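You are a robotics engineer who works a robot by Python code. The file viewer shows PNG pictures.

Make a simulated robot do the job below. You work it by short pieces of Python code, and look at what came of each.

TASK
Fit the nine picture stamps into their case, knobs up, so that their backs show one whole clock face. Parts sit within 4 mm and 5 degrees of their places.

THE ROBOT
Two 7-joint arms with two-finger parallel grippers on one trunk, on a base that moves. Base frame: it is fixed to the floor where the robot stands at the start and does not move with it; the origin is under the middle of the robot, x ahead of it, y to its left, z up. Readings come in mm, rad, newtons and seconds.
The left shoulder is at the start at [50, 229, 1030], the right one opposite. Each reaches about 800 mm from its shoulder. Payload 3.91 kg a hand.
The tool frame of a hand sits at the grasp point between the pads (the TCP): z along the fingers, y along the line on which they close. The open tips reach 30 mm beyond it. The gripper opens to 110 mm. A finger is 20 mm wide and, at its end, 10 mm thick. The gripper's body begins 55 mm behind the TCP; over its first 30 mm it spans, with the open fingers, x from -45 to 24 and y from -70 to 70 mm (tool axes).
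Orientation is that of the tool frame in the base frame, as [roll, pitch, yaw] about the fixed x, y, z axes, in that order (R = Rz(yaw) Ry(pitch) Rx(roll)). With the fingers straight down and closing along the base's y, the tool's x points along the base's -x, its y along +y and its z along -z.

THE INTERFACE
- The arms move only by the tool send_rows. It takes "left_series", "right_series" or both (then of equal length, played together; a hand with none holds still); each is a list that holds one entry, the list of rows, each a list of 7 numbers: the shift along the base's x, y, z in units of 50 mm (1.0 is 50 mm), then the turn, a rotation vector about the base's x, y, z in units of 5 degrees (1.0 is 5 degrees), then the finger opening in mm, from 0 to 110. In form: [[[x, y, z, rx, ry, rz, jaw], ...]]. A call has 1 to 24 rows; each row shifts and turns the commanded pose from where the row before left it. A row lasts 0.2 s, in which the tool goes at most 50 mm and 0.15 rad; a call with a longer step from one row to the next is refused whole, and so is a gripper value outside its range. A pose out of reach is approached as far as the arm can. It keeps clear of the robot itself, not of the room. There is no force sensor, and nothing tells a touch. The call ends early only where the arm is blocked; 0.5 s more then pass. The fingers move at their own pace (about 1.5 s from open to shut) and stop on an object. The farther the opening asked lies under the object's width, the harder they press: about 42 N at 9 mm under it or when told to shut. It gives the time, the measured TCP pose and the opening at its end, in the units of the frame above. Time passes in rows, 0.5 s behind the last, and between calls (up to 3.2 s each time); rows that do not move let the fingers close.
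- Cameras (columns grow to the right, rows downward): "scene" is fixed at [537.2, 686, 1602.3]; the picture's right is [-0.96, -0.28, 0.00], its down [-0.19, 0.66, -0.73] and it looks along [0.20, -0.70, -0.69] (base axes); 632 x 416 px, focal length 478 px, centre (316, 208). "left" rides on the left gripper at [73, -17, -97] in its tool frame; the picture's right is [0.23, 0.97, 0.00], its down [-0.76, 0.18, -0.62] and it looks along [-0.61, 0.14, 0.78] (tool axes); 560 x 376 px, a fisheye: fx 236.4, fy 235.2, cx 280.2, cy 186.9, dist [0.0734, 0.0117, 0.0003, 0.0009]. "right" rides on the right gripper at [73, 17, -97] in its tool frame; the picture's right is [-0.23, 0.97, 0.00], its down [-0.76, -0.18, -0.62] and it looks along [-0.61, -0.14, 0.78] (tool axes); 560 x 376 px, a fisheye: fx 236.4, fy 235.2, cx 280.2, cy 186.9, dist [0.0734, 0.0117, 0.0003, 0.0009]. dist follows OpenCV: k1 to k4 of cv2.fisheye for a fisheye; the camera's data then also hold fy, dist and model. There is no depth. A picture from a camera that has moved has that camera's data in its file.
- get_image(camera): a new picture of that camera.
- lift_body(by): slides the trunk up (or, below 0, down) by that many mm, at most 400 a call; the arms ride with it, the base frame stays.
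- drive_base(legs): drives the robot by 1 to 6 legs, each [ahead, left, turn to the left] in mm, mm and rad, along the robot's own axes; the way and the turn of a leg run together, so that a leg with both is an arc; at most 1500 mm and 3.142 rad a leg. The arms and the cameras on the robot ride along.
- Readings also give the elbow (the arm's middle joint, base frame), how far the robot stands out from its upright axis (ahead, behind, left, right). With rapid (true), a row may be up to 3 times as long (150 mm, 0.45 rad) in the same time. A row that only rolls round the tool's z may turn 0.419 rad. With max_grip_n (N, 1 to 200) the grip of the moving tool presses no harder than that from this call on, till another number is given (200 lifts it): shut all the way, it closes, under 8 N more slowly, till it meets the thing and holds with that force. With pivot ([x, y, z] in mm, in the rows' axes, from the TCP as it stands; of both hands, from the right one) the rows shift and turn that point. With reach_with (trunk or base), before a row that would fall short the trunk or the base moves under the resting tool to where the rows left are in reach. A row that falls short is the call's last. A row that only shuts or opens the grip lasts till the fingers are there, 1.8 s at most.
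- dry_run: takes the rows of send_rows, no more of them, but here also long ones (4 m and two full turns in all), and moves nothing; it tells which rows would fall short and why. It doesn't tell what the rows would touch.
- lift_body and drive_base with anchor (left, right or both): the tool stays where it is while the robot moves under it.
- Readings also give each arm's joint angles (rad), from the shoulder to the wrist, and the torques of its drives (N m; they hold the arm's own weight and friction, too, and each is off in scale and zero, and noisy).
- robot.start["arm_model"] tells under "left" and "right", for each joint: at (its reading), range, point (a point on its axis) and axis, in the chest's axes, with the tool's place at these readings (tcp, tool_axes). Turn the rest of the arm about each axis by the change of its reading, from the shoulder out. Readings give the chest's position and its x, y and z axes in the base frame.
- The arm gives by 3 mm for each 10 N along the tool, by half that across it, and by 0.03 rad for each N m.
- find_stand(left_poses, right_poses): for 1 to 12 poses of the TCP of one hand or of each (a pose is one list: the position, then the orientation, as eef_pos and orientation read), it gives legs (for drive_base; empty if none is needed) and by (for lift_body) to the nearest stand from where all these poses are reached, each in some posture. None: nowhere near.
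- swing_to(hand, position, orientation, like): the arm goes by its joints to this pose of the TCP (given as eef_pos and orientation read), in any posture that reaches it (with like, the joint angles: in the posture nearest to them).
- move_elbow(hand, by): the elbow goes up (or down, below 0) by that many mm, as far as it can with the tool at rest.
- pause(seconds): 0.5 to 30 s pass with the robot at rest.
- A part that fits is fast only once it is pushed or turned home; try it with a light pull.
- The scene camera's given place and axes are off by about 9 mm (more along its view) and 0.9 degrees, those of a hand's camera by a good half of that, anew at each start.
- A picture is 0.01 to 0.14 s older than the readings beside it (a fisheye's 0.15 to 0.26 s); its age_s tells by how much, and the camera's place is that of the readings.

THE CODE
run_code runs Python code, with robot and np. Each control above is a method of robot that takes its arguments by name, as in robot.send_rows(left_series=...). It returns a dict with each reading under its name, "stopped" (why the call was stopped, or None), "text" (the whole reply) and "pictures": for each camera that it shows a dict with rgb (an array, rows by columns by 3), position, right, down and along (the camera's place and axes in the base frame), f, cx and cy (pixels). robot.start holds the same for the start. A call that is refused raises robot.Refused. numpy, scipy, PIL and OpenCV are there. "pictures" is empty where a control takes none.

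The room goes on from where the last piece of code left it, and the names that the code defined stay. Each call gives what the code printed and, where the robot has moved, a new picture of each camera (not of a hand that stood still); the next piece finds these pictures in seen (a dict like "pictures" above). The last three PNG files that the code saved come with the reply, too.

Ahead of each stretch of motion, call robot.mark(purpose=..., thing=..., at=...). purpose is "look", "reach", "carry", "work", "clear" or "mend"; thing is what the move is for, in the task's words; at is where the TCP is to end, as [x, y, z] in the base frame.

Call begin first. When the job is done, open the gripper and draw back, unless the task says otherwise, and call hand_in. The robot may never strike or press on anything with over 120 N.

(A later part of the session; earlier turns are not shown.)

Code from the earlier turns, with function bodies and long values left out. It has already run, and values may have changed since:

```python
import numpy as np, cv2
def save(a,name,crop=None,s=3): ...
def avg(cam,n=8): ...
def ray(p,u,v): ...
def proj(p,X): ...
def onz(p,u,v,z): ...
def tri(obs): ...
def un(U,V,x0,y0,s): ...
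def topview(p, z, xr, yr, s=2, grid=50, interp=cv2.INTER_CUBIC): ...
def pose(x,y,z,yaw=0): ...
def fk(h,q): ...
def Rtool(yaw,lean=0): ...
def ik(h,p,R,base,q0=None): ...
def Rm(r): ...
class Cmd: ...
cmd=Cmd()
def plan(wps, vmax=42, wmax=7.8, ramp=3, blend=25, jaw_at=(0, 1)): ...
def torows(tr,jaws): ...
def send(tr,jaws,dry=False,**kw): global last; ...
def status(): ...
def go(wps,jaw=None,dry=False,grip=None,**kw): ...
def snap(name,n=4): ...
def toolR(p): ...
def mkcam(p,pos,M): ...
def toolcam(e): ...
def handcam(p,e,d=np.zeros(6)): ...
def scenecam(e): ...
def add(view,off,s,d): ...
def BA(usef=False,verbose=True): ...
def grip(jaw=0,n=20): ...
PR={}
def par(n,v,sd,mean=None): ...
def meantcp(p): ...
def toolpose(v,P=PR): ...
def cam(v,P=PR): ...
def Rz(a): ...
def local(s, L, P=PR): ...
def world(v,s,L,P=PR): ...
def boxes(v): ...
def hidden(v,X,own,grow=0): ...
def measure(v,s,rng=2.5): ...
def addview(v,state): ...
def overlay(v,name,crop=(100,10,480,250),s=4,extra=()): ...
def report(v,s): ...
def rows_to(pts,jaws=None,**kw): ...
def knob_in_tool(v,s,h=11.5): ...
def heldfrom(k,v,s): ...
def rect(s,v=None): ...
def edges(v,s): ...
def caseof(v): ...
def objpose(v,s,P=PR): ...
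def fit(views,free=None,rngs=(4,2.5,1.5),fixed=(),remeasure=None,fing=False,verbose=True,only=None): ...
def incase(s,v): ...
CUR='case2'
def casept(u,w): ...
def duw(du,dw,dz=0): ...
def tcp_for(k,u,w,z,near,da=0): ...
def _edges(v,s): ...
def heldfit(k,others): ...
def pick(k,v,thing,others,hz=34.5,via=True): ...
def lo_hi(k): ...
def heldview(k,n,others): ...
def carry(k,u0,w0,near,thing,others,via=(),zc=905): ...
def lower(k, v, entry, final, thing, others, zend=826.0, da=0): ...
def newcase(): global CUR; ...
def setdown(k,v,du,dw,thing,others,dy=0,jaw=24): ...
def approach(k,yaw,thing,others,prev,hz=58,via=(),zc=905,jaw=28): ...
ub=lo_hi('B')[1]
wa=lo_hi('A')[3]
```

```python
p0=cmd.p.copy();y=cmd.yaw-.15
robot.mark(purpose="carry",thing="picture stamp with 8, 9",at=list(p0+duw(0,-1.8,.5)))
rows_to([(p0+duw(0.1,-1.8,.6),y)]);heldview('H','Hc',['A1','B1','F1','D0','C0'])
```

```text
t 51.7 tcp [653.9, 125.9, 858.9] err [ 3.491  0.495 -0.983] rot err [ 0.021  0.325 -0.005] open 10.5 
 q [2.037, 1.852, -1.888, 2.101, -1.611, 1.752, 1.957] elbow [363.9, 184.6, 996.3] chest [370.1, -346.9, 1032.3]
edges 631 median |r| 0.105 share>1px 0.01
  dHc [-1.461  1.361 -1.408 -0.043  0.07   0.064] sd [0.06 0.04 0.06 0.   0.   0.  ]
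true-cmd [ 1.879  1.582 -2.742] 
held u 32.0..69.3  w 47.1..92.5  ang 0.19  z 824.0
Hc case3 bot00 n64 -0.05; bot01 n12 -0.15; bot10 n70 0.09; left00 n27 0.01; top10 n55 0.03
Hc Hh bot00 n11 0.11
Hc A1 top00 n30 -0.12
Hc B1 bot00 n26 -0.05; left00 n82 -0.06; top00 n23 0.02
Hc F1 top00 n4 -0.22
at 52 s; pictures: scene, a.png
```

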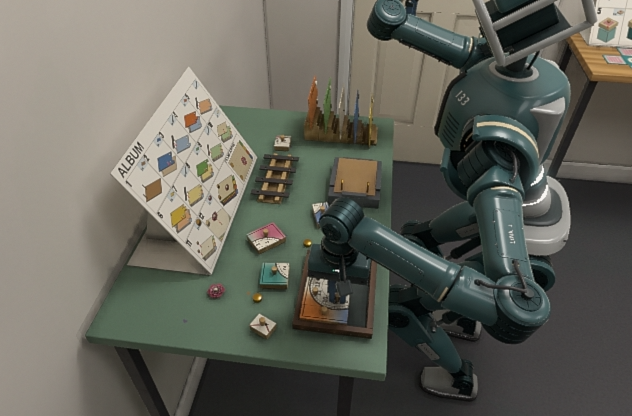

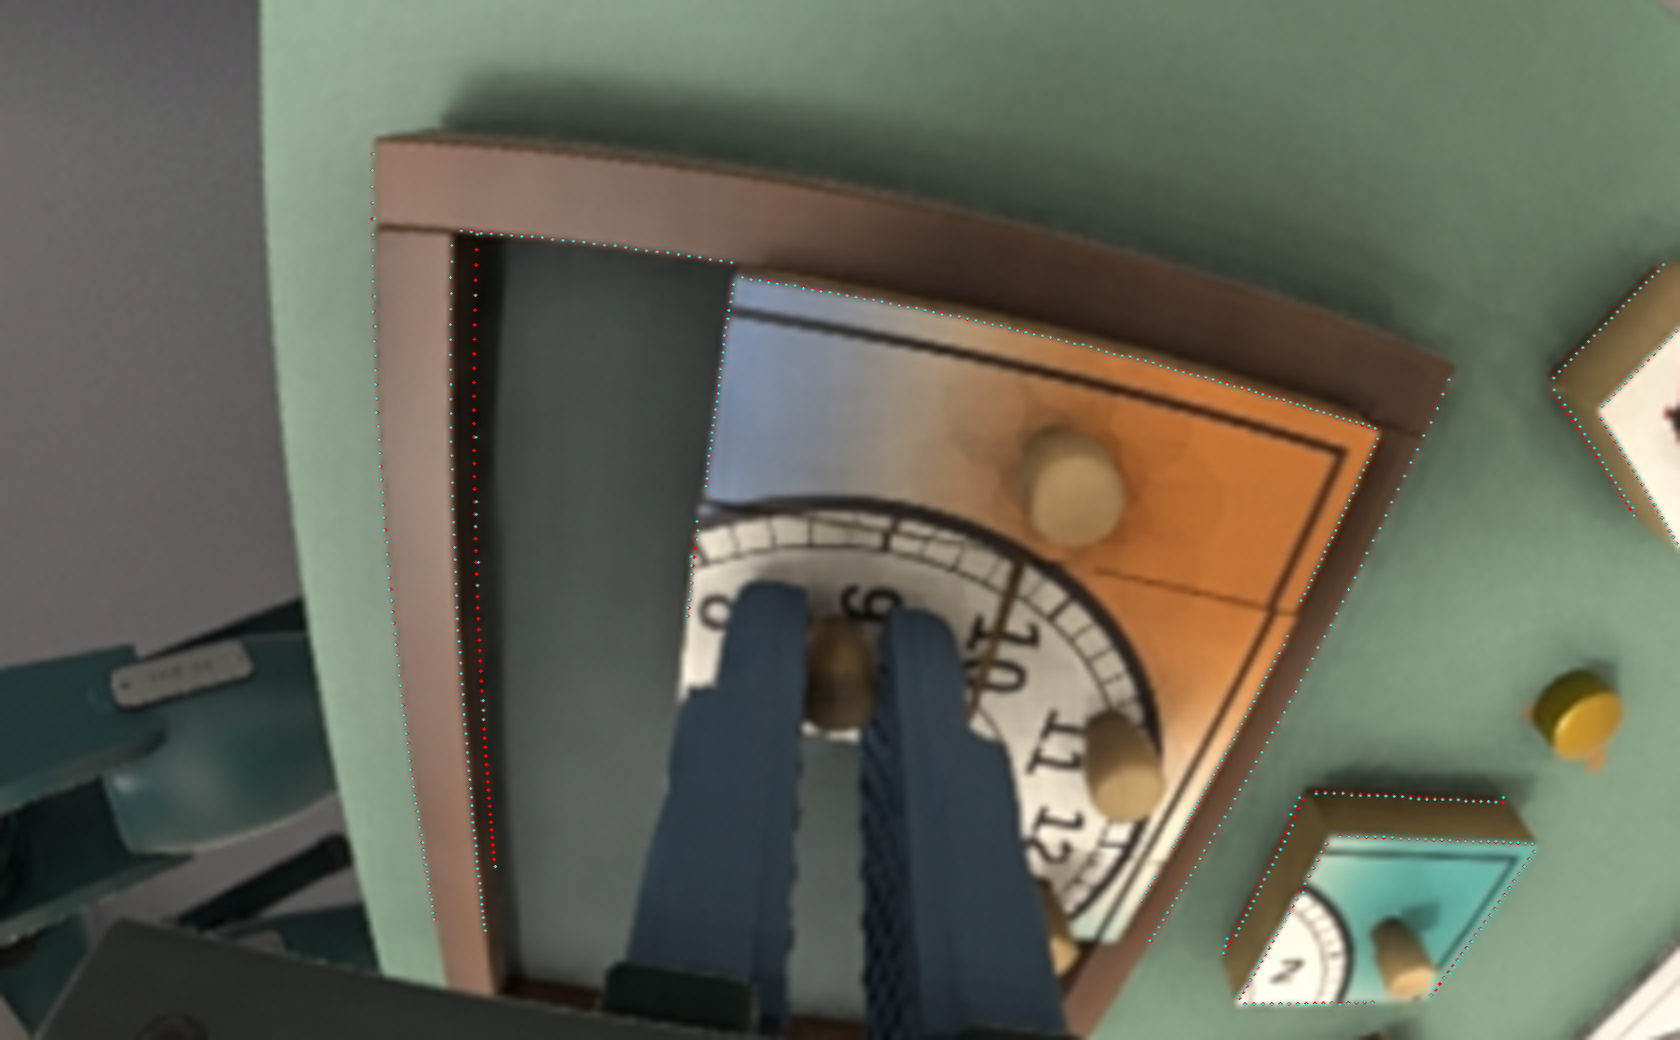

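```python
setdown('H','Hc',0,-1.1,"picture stamp with 8, 9",['A1','B1','F1','D0','C0'])
```

```text
t 52.4 tcp [654.1, 126.3, 858.2] err [ 2.604  0.73  -1.418] rot err [ 0.021  0.325 -0.005] open 23.6 
 q [2.037, 1.848, -1.888, 2.098, -1.611, 1.751, 1.955] elbow [364.7, 184.8, 997.1] chest [370.0, -346.9, 1032.3]
edges 623 median |r| 0.103 share>1px 0.01
  dHr [ 0.318  0.723 -0.235  0.008  0.09   0.083] sd [0.16 0.2  0.06 0.   0.   0.  ]
  case4 [661.14   93.452   8.681] sd [0.15 0.17 0.08]
  H1 [50.515 68.476  0.028] sd [0.29 0.19 0.84]
true-cmd [ 3.071  1.679 -1.654] 
 H u 31.8..69.2  w 45.8..91.2  ang 0.03  z 823.9
Hr H1 bot00 n10 -0.04; right00 n3 -0.04
at 52 s; pictures: scene, left, a.png
```

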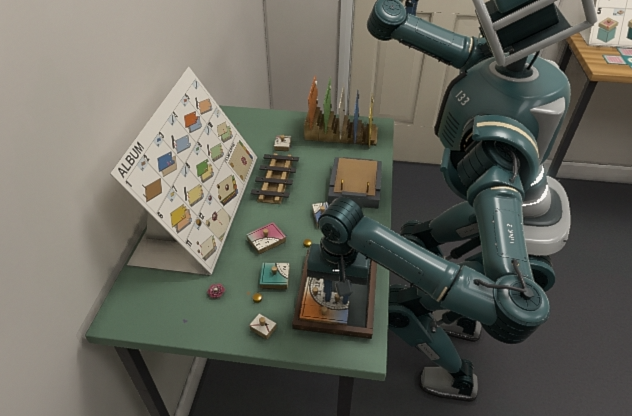

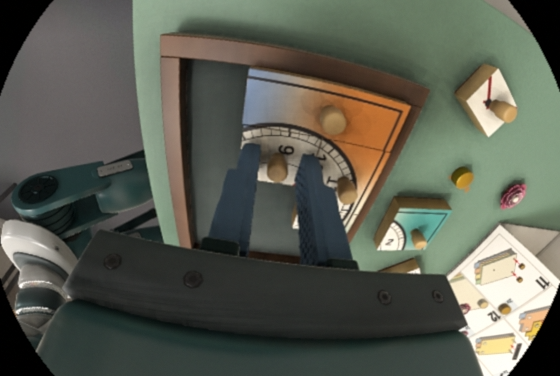

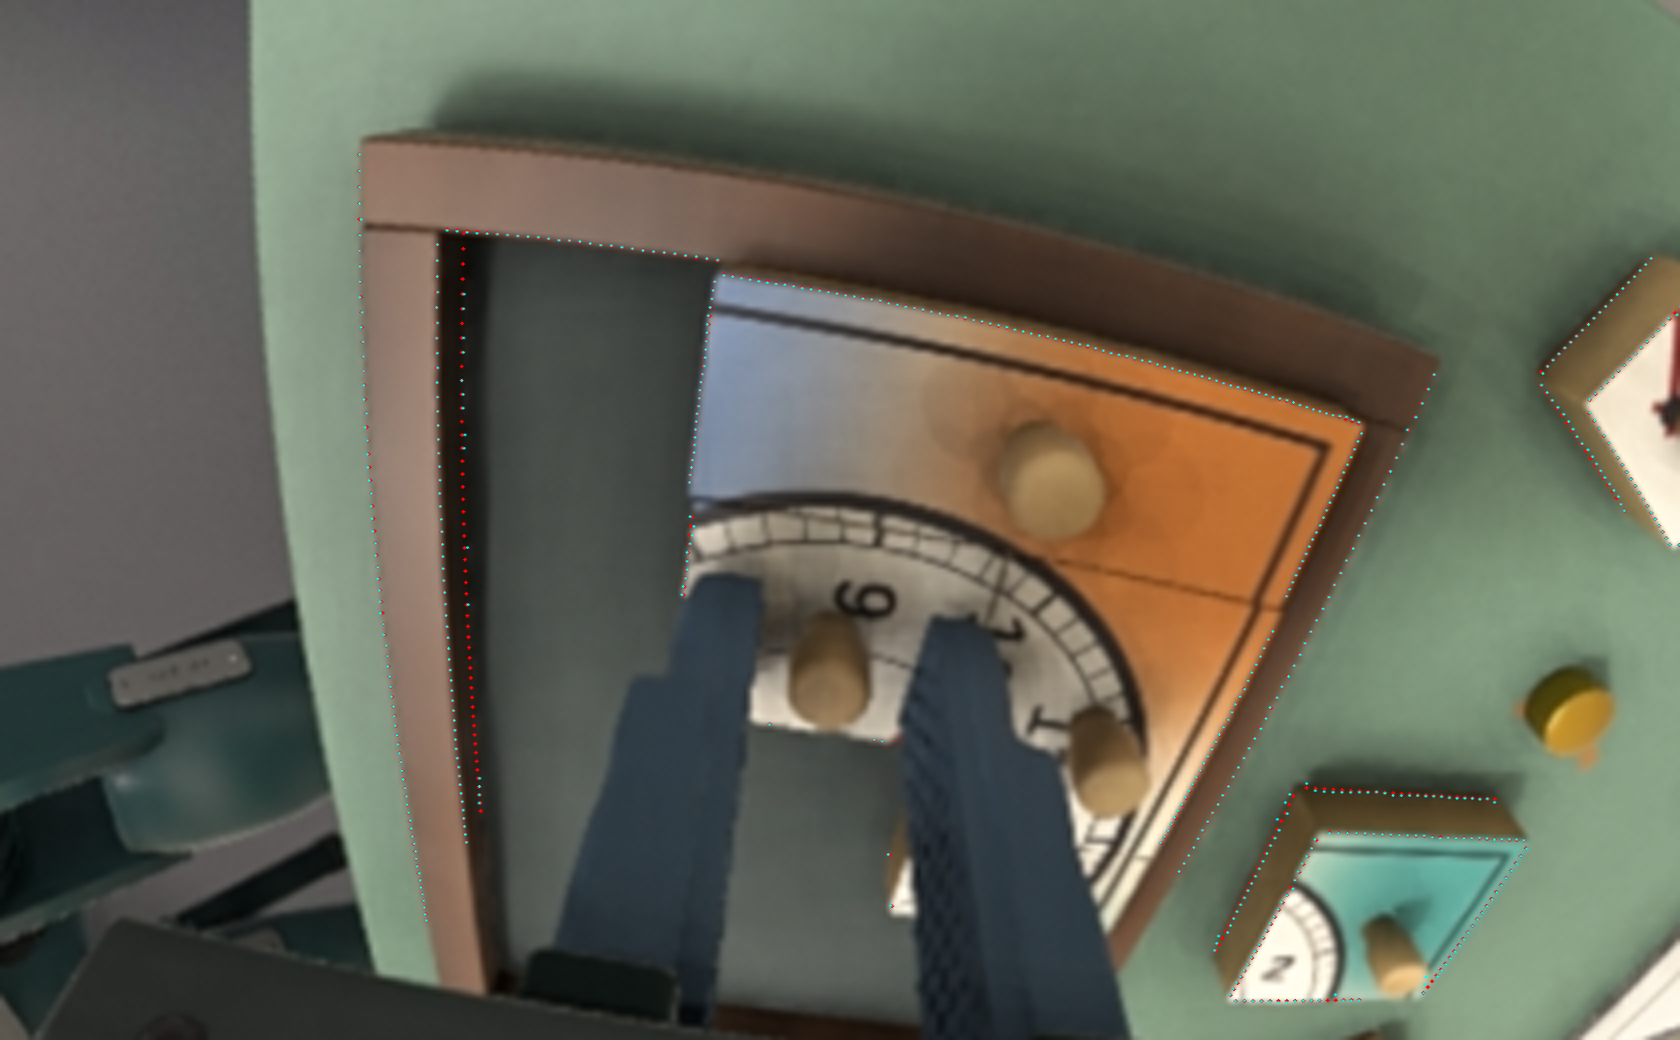

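```python
OFF=np.array([3.8,.5,-1.2])
approach('C',255,"centre picture stamp with the hands",[CUR,'D0','A1','B1','F1'],'H',zc=900)
```

```text
8 every row is in reach
t 54.5 tcp [774.1, 216.1, 872.5] err [ 0.024 -0.351 -1.323] rot err [ 0.105 -0.052  0.115] open 28.3 
 q [1.899, 1.454, -1.843, 1.426, -1.543, 1.63, 1.283] elbow [476.7, 187.3, 1044.4] chest [370.0, -346.9, 1032.4]
edges 283 median |r| 0.134 share>1px 0.01
  dCv [ 0.276  0.462 -0.016  0.038  0.084 -0.02 ] sd [0.28 0.25 0.31 0.   0.   0.  ]
  C0 [777.664 216.615  74.004] sd [0.27 0.18 0.33]
  sC [41.407 31.484] sd [0.21 0.19]
knob in tool [ 0.552  2.739 46.624]
Cv C0 bot00 n10 0.02; left00 n11 0.01; right00 n10 0.00; top00 n30 -0.03; top01 n27 0.14
at 54 s; pictures: scene, left, a.png
```

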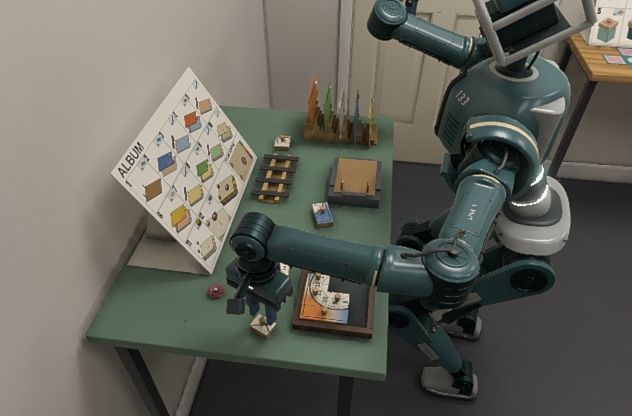

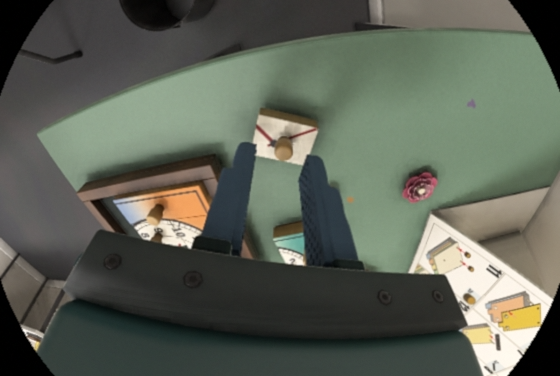

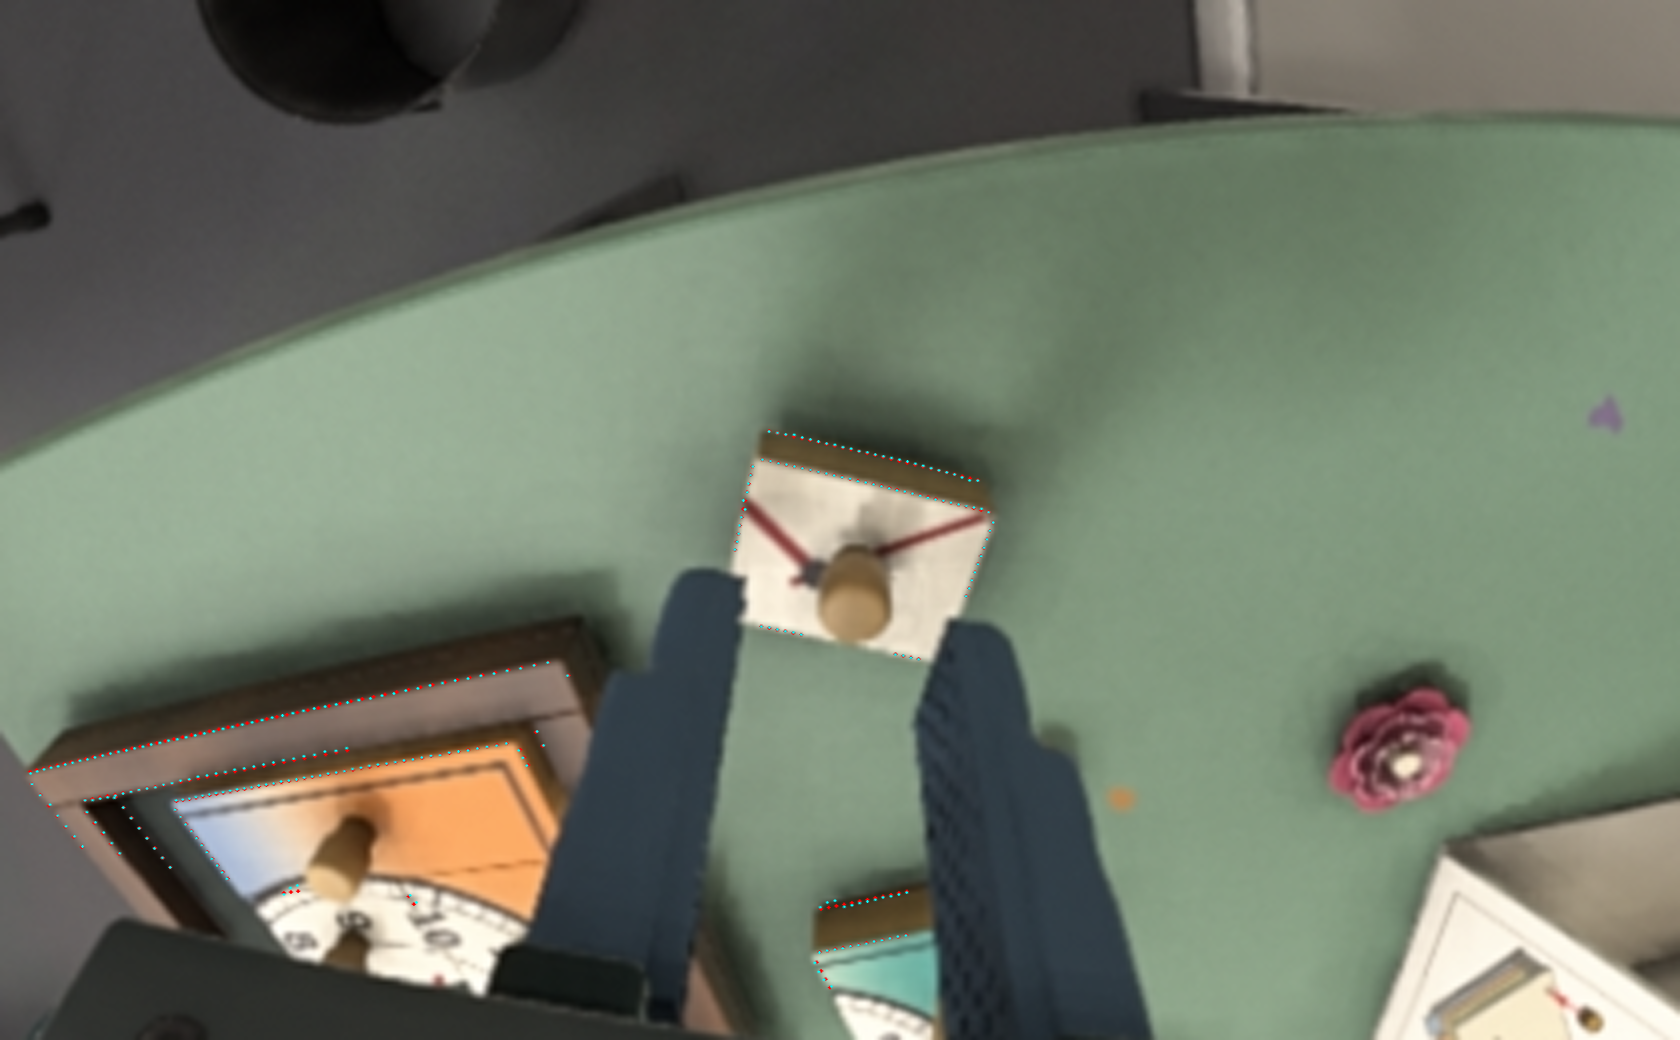

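```python
pick('C','Cv',"centre picture stamp with the hands",[CUR,'D0','B1','A1','H1'])
```

```text
true-cmd [ 0.826  0.219 -1.074] move [  2.763  -0.055 -23.626]
t 56.8 tcp [778.5, 217.3, 849.2] err [ 1.662  0.904 -0.997] rot err [ 0.105 -0.052  0.115] open 10.7 
 q [1.845, 1.442, -1.861, 1.41, -1.534, 1.557, 1.278] elbow [480.9, 185.9, 1042.7] chest [370.0, -346.9, 1032.3]
before [  1.777  -1.549 -33.976 178.893   0.      0.   ] true-cmd [ 2.749  1.467 -1.594]
edges 201 median |r| 0.132 share>1px 0.01
  Ch [  1.739  -0.034 -33.837 179.384  -0.005  -0.009] sd [0.18 0.12 0.35 0.4  0.49 0.39]
Cg Ch left00 n11 0.16; right00 n6 0.22; top00 n34 -0.01; top01 n31 -0.03
at 57 s; pictures: scene, left, a.png
```

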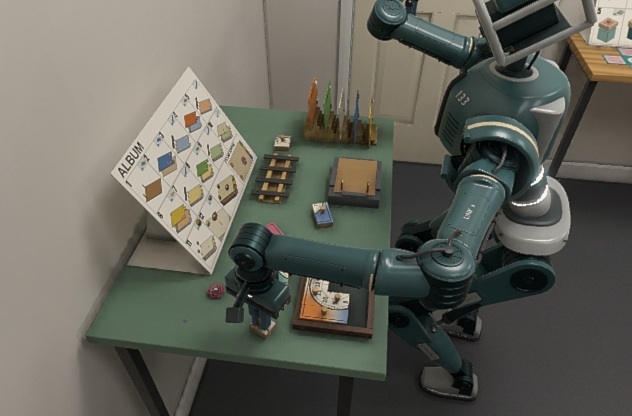

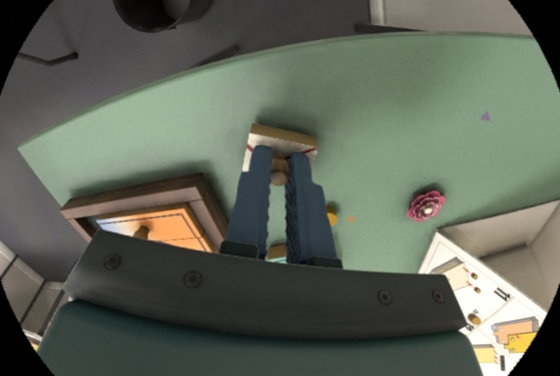

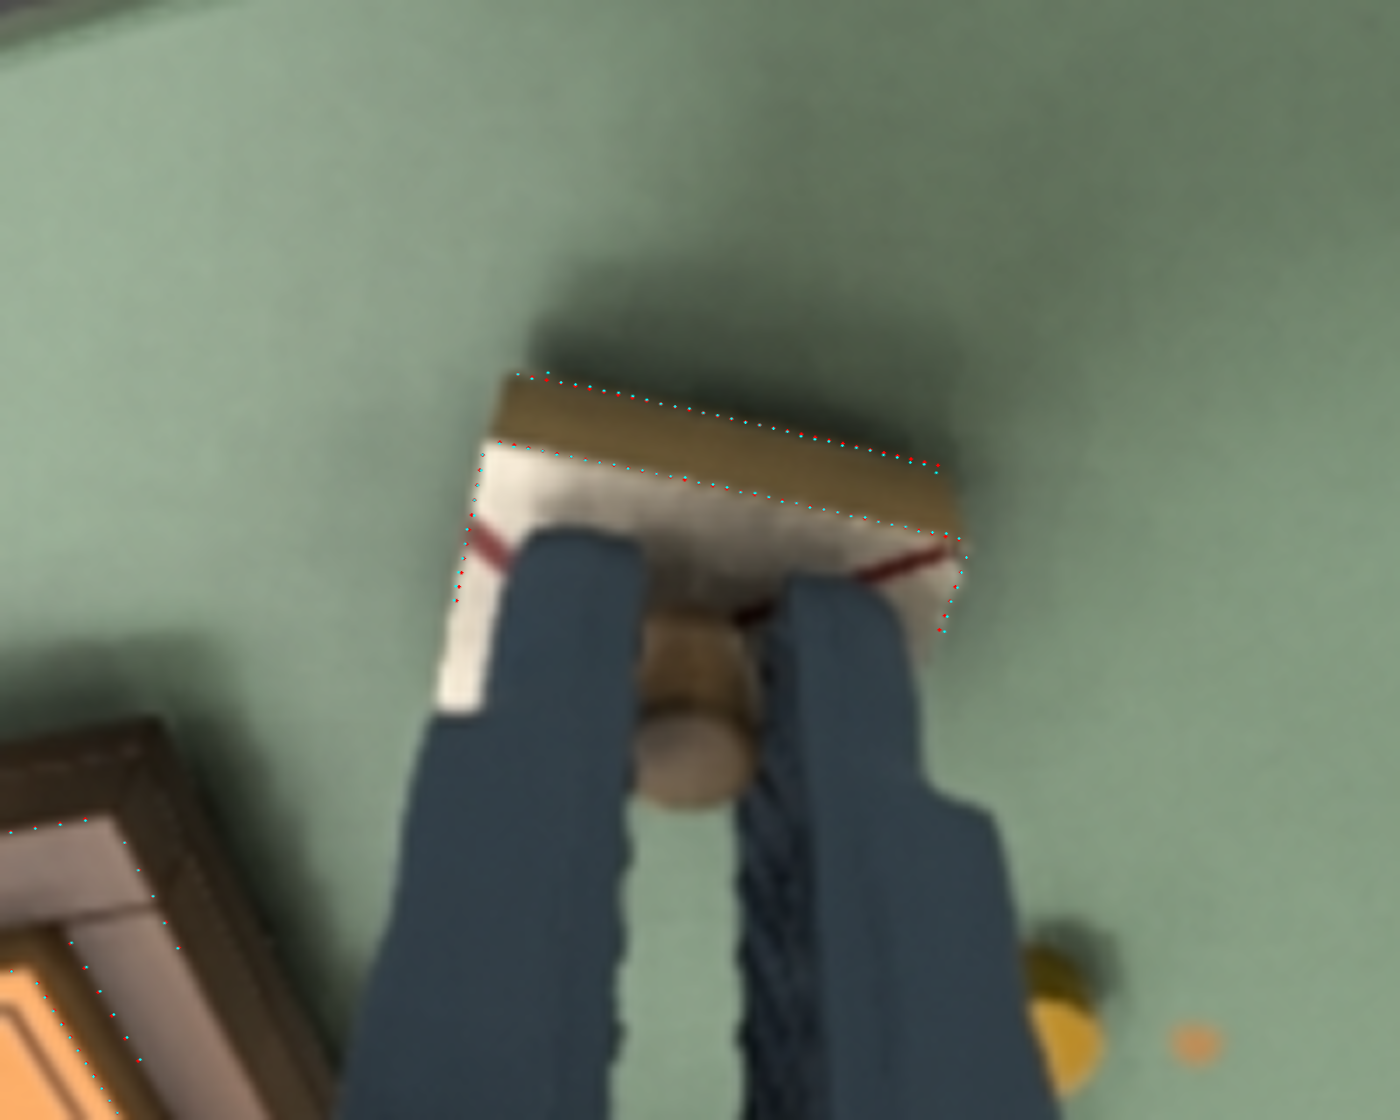

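```python
OFF=np.array([4.3,-.3,-.7])
carry('C',72,48.8,190,"centre picture stamp with the hands",['A1','B1','F1','H1','D0','G0','E0'],zc=906)
```

```text
[660.756  87.096 879.037] 189.2963735256758
13 every row is in reach
t 59.9 tcp [663.7, 88.0, 877.3] err [ 2.944  0.904 -1.737] rot err [ 0.157  0.316 -0.015] open 10.7 
 q [1.95, 1.758, -1.778, 2.169, -1.536, 1.751, 0.588] elbow [387.6, 191.3, 1015.0] chest [368.4, -345.3, 1031.5]
edges 805 median |r| 0.169 share>1px 0.02
  dCa [ 1.798 -0.296 -0.869  0.092  0.04  -0.005] sd [0.05 0.07 0.04 0.   0.   0.  ]
true-cmd [ 5.037 -0.115 -2.923] 
held u 71.8..113.2  w 48.2..79.7  ang -0.02  z 842.3
Ca case4 bot00 n23 -0.19; bot01 n28 0.06; bot10 n25 -0.18; left00 n16 0.08; left01 n11 0.54; left10 n76 0.20; right00 n56 -0.11; right01 n57 0.29; right10 n65 0.12; top00 n74 0.24
Ca Ch right00 n6 -0.02; top00 n34 0.13; top01 n31 0.23
Ca A1 bot00 n11 0.01; top00 n45 -0.14
Ca B1 bot00 n17 0.04; left00 n53 -0.08; top00 n23 -0.17
Ca F1 bot00 n16 -0.10; right00 n35 -0.08; top00 n17 -0.40
Ca H1 bot00 n19 -0.08; right00 n5 0.80
at 60 s; pictures: scene, left, a.png
```

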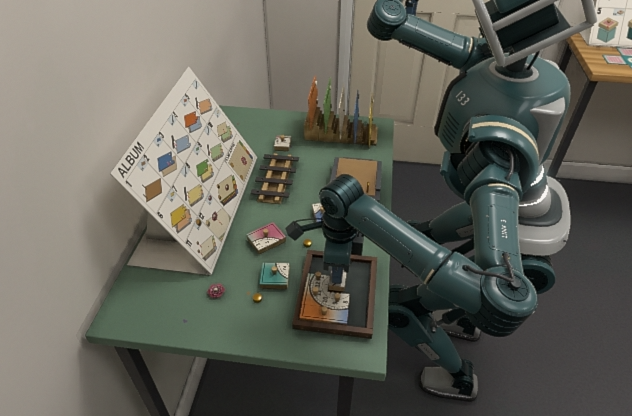

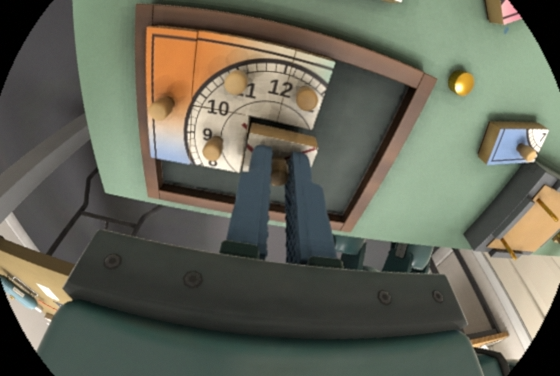

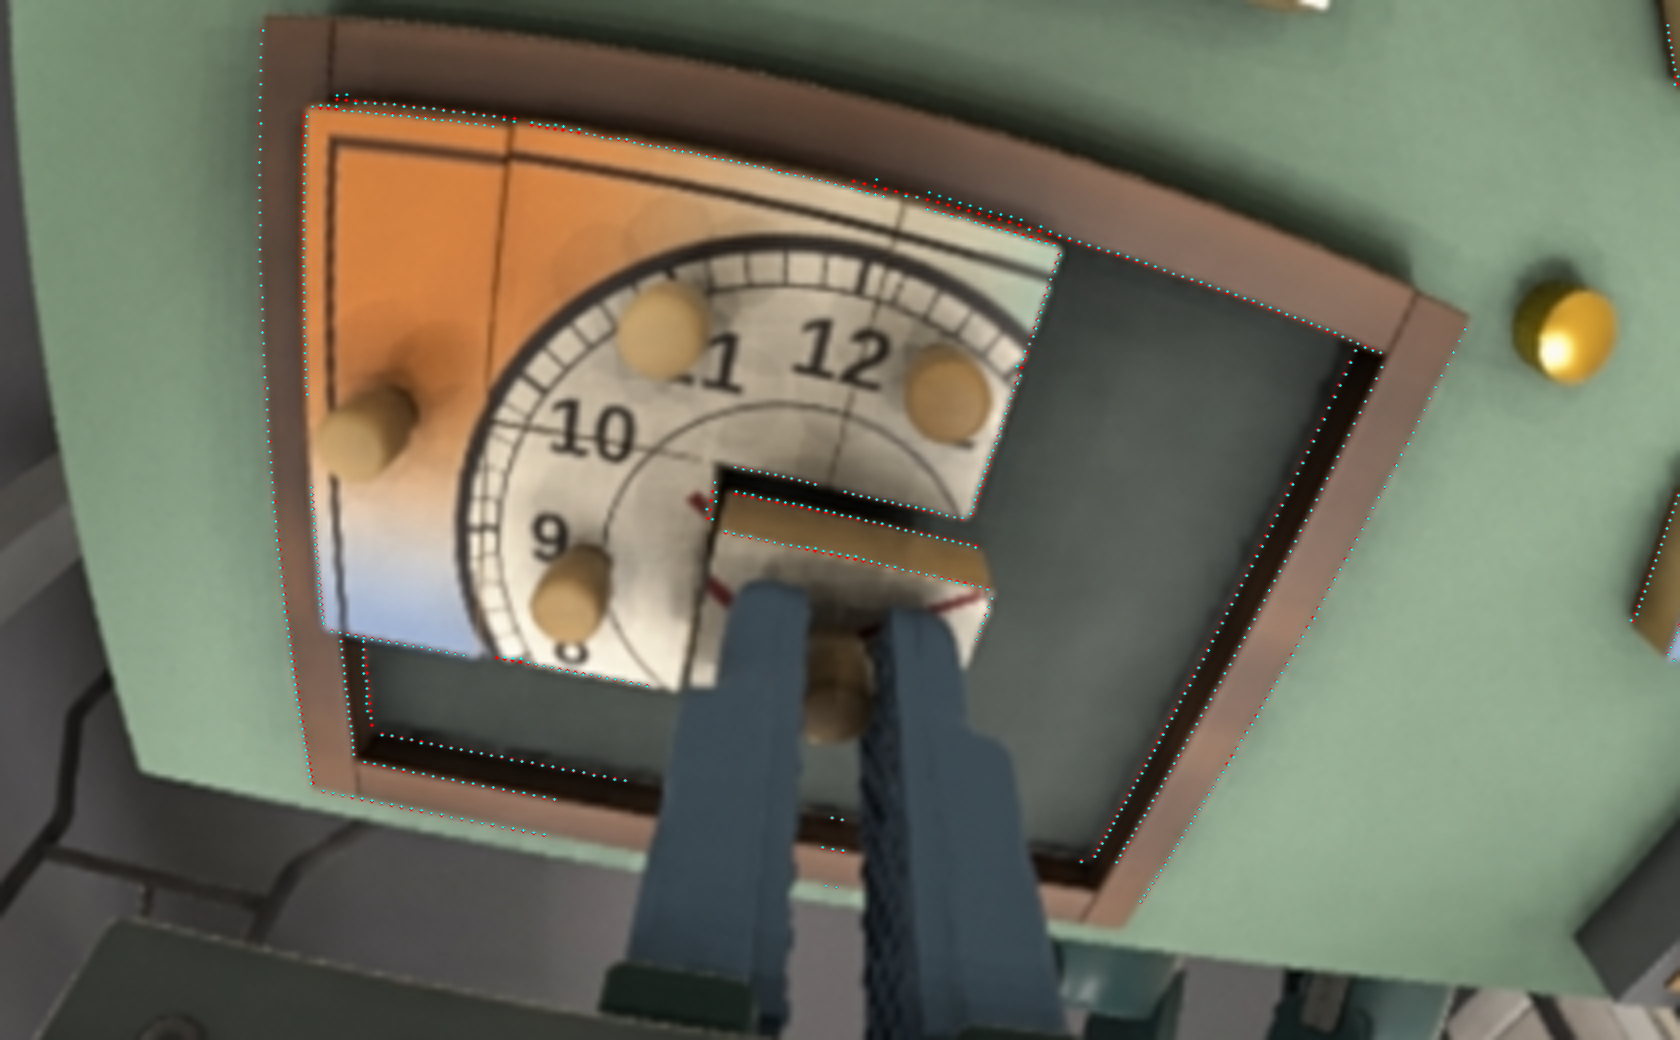

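```python
OTH=['A1','B1','F1','H1','D0','G0','E0']
lower('C','Ca',(71.3,48.0),(69.7,46.4),"centre picture stamp with the hands",OTH,zend=826.3)
```

```text
entry [-0.451 -0.229] final [-2.051 -1.829] -15.987096213383666
t 61.1 tcp [665.1, 89.0, 861.1] err [ 2.846 -0.399 -1.95 ] rot err [ 0.175  0.203 -0.034] open 10.7 
 q [1.918, 1.763, -1.805, 2.168, -1.566, 1.698, 0.579] elbow [382.5, 189.8, 1011.1] chest [368.4, -345.3, 1031.5]
edges 791 median |r| 0.173 share>1px 0.02
  dCb [0.26  0.557 1.674 0.08  0.081 0.079] sd [0.04 0.07 0.04 0.   0.   0.  ]
true-cmd [ 3.847 -0.55  -0.967] 
held u 70.0..111.4  w 47.6..79.1  ang 0.07  z 828.3
Cb case4 bot00 n22 -0.20; bot01 n22 0.07; bot10 n25 -0.17; left00 n17 0.10; left01 n12 0.53; left10 n80 0.21; right00 n56 -0.09; right01 n55 0.30; right10 n68 0.09; top00 n77 0.26
Cb Ch right00 n6 0.02; top00 n33 -0.02
Cb A1 bot00 n12 -0.12; top00 n51 -0.20
Cb B1 bot00 n19 0.08; left00 n55 -0.18; top00 n27 -0.13
Cb F1 bot00 n17 -0.25; right00 n24 0.06; top00 n19 -0.31
Cb H1 bot00 n19 -0.09
at 61 s; pictures: scene, left, a.png
```

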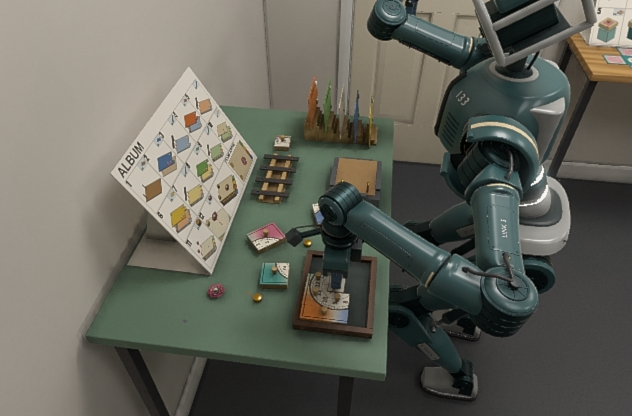

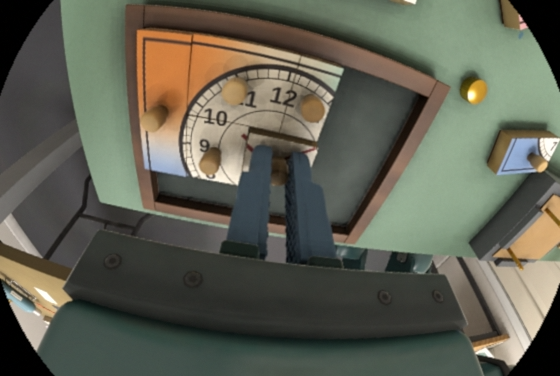

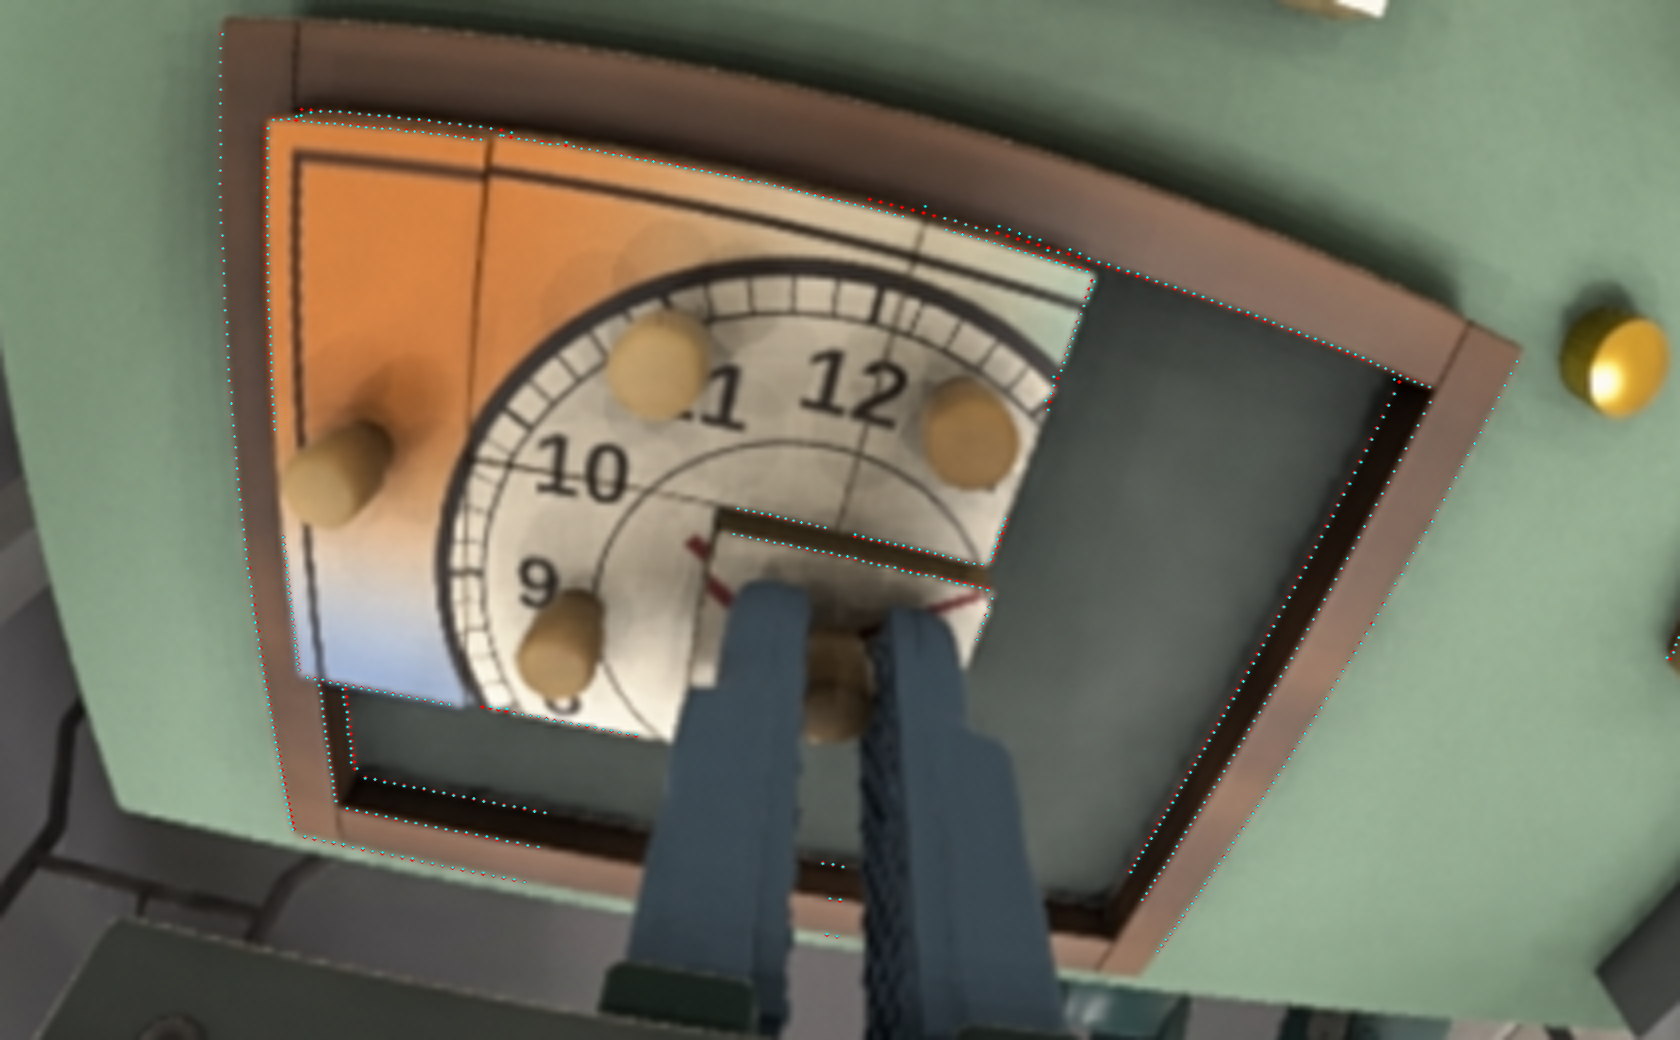

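```python
def setdown(k,v,du,dw,thing,others,dy=0,jaw=24):
    q=incase(k+'h',v);dz=PR['zin'][0]-q[3]-.2;p0=cmd.p.copy();y=cmd.yaw+dy
    robot.mark(purpose="carry",thing=thing,at=list(p0+duw(du,dw,dz)))
    pts=[(p0+duw(du,dw,dz*.35),y)] if dz<-2 else []
    pts+=[(p0+duw(du,dw,dz),y),(p0+duw(du,dw,dz),y)]
    rows_to(pts,[0]*(len(pts)-1)+[jaw])
    par(k+'1',[q[0]+du*.8,q[1]+dw*.8,q[2]+dy],[1,1,1]);newcase()
    n=k+'r';snap(n);addview(n,[CUR,k+'1']+others)
    fit([n],free=['d'+n],rngs=(4,3),verbose=False);fit([n],free=['d'+n,CUR,k+'1'],rngs=(2.5,2,1.5))
    print('true-cmd',toolpose(n)[0]-cmd.p,'\n',k,rect(k+'1',n));report(n,k+'1');overlay(n,'a.png',(70,0,490,260),4)
setdown('C','Cb',-.3,-1.5,"centre picture stamp with the hands",OTH)
```

```text
t 62.0 tcp [666.5, 88.1, 858.0] err [ 2.808 -1.822 -0.486] rot err [ 0.175  0.203 -0.034] open 23.4 
 q [1.909, 1.761, -1.812, 2.164, -1.573, 1.686, 0.578] elbow [388.6, 191.3, 1013.8] chest [368.3, -345.4, 1031.5]
edges 767 median |r| 0.146 share>1px 0.01
  dCr [ 0.205  1.023 -0.589  0.107  0.069  0.068] sd [0.18 0.25 0.04 0.   0.   0.  ]
  case5 [661.247  93.37    8.651] sd [0.18 0.22 0.06]
  C1 [90.418 61.742  0.144] sd [1.   0.5  0.99]
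true-cmd [ 3.955 -0.757 -1.665] 
 C u 69.7..111.1  w 46.0..77.5  ang 0.14  z 823.9
Cr C1 bot00 n1 -0.14
at 62 s; pictures: scene, left, a.png
```

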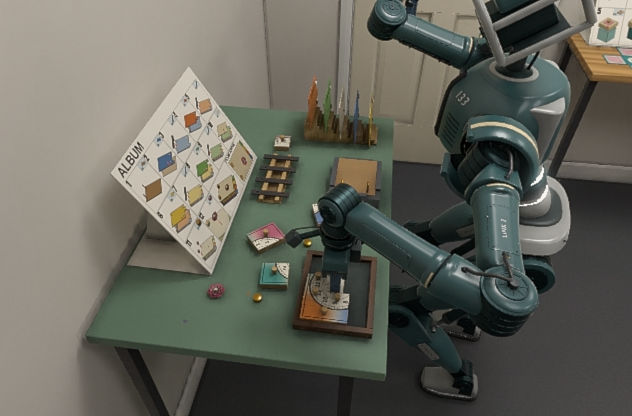

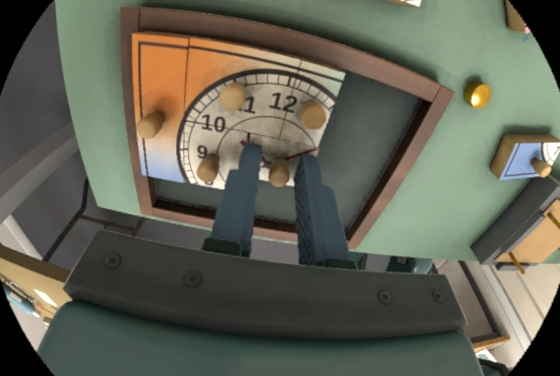

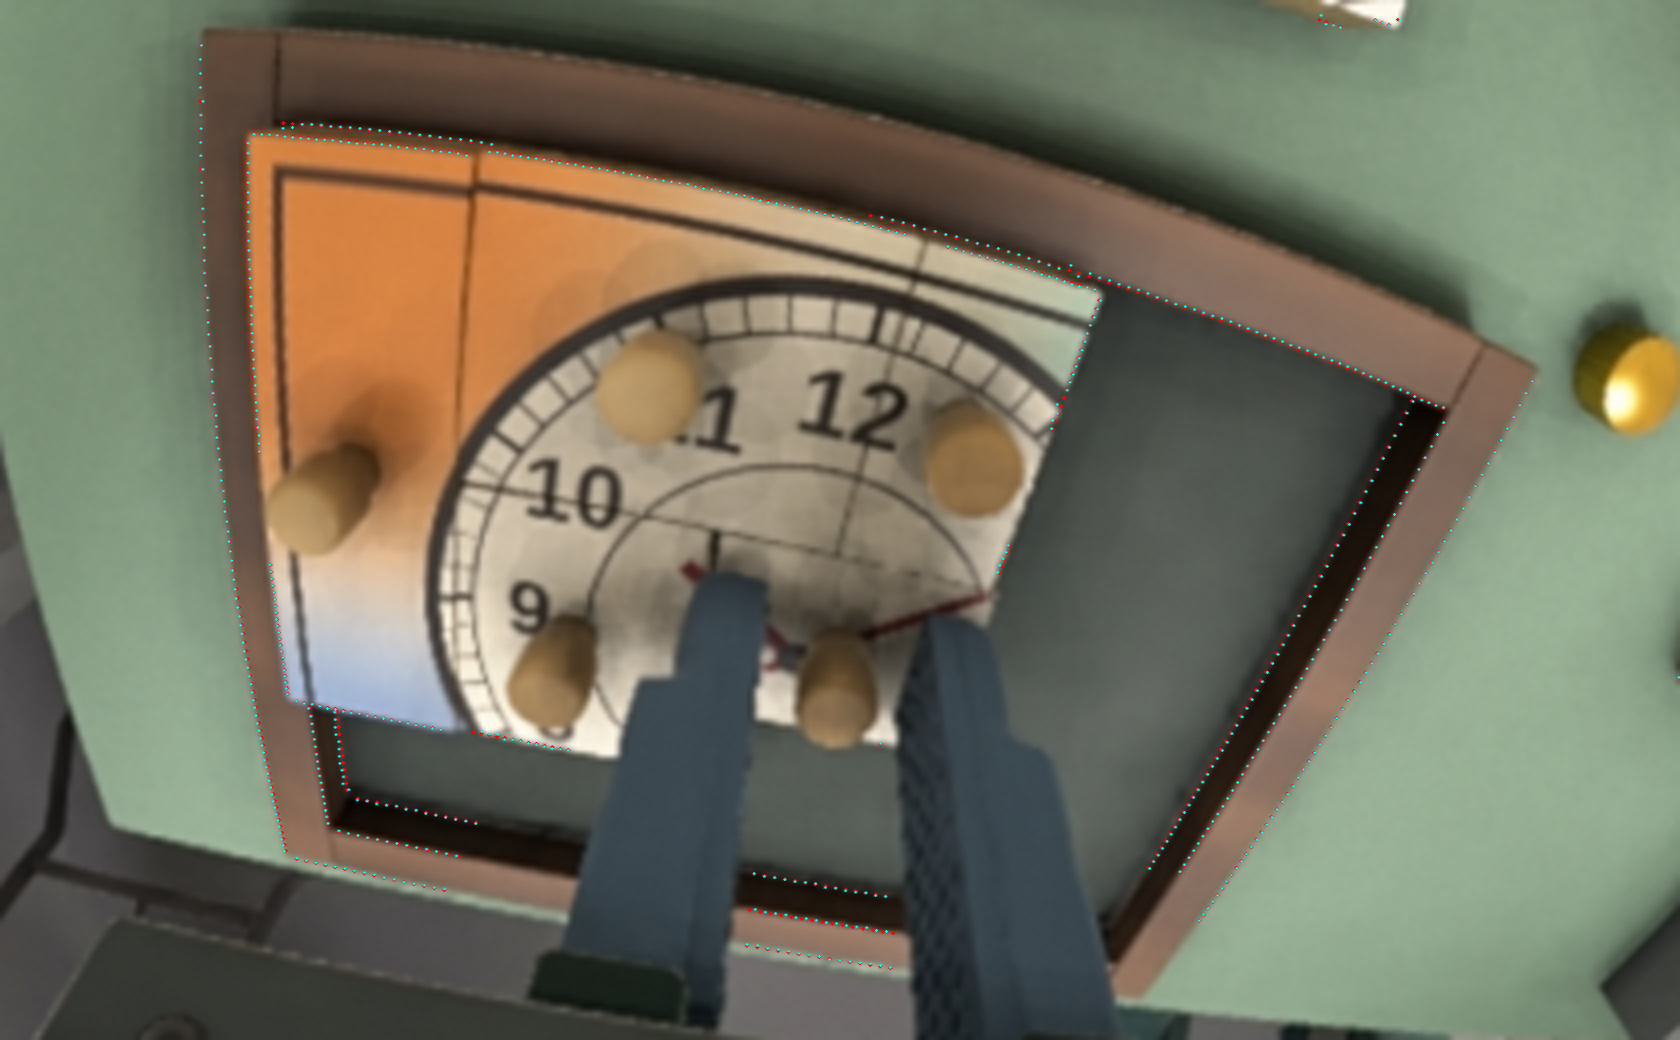

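```python
OFF=np.array([3.8,-.8,-1.])
approach('G',200,"blue picture stamp with 7",[CUR,'E0'],'C',zc=903,jaw=26)
```

```text
10 every row is in reach
t 64.5 tcp [755.6, -115.8, 872.8] err [ 5.461 -0.414 -0.823] rot err [ 0.14   0.051 -0.061] open 26.1 
 q [1.868, 1.028, -1.803, 2.11, -1.429, 1.517, 1.412] elbow [588.9, 137.3, 1078.0] chest [369.6, -347.4, 1031.7]
edges 430 median |r| 0.149 share>1px 0.01
  dGv [0.508 1.01  0.539 0.063 0.022 0.004] sd [0.19 0.22 0.35 0.   0.   0.  ]
  G0 [ 754.22  -116.621   28.506] sd [0.2  0.29 0.18]
  sG [69.326 37.292] sd [0.23 0.18]
knob in tool [-2.094  1.308 47.573]
Gv G0 bot00 n18 0.01; left00 n17 0.02; right00 n18 0.01; top00 n50 -0.04; top01 n47 0.26
at 64 s; pictures: scene, left, a.png
```

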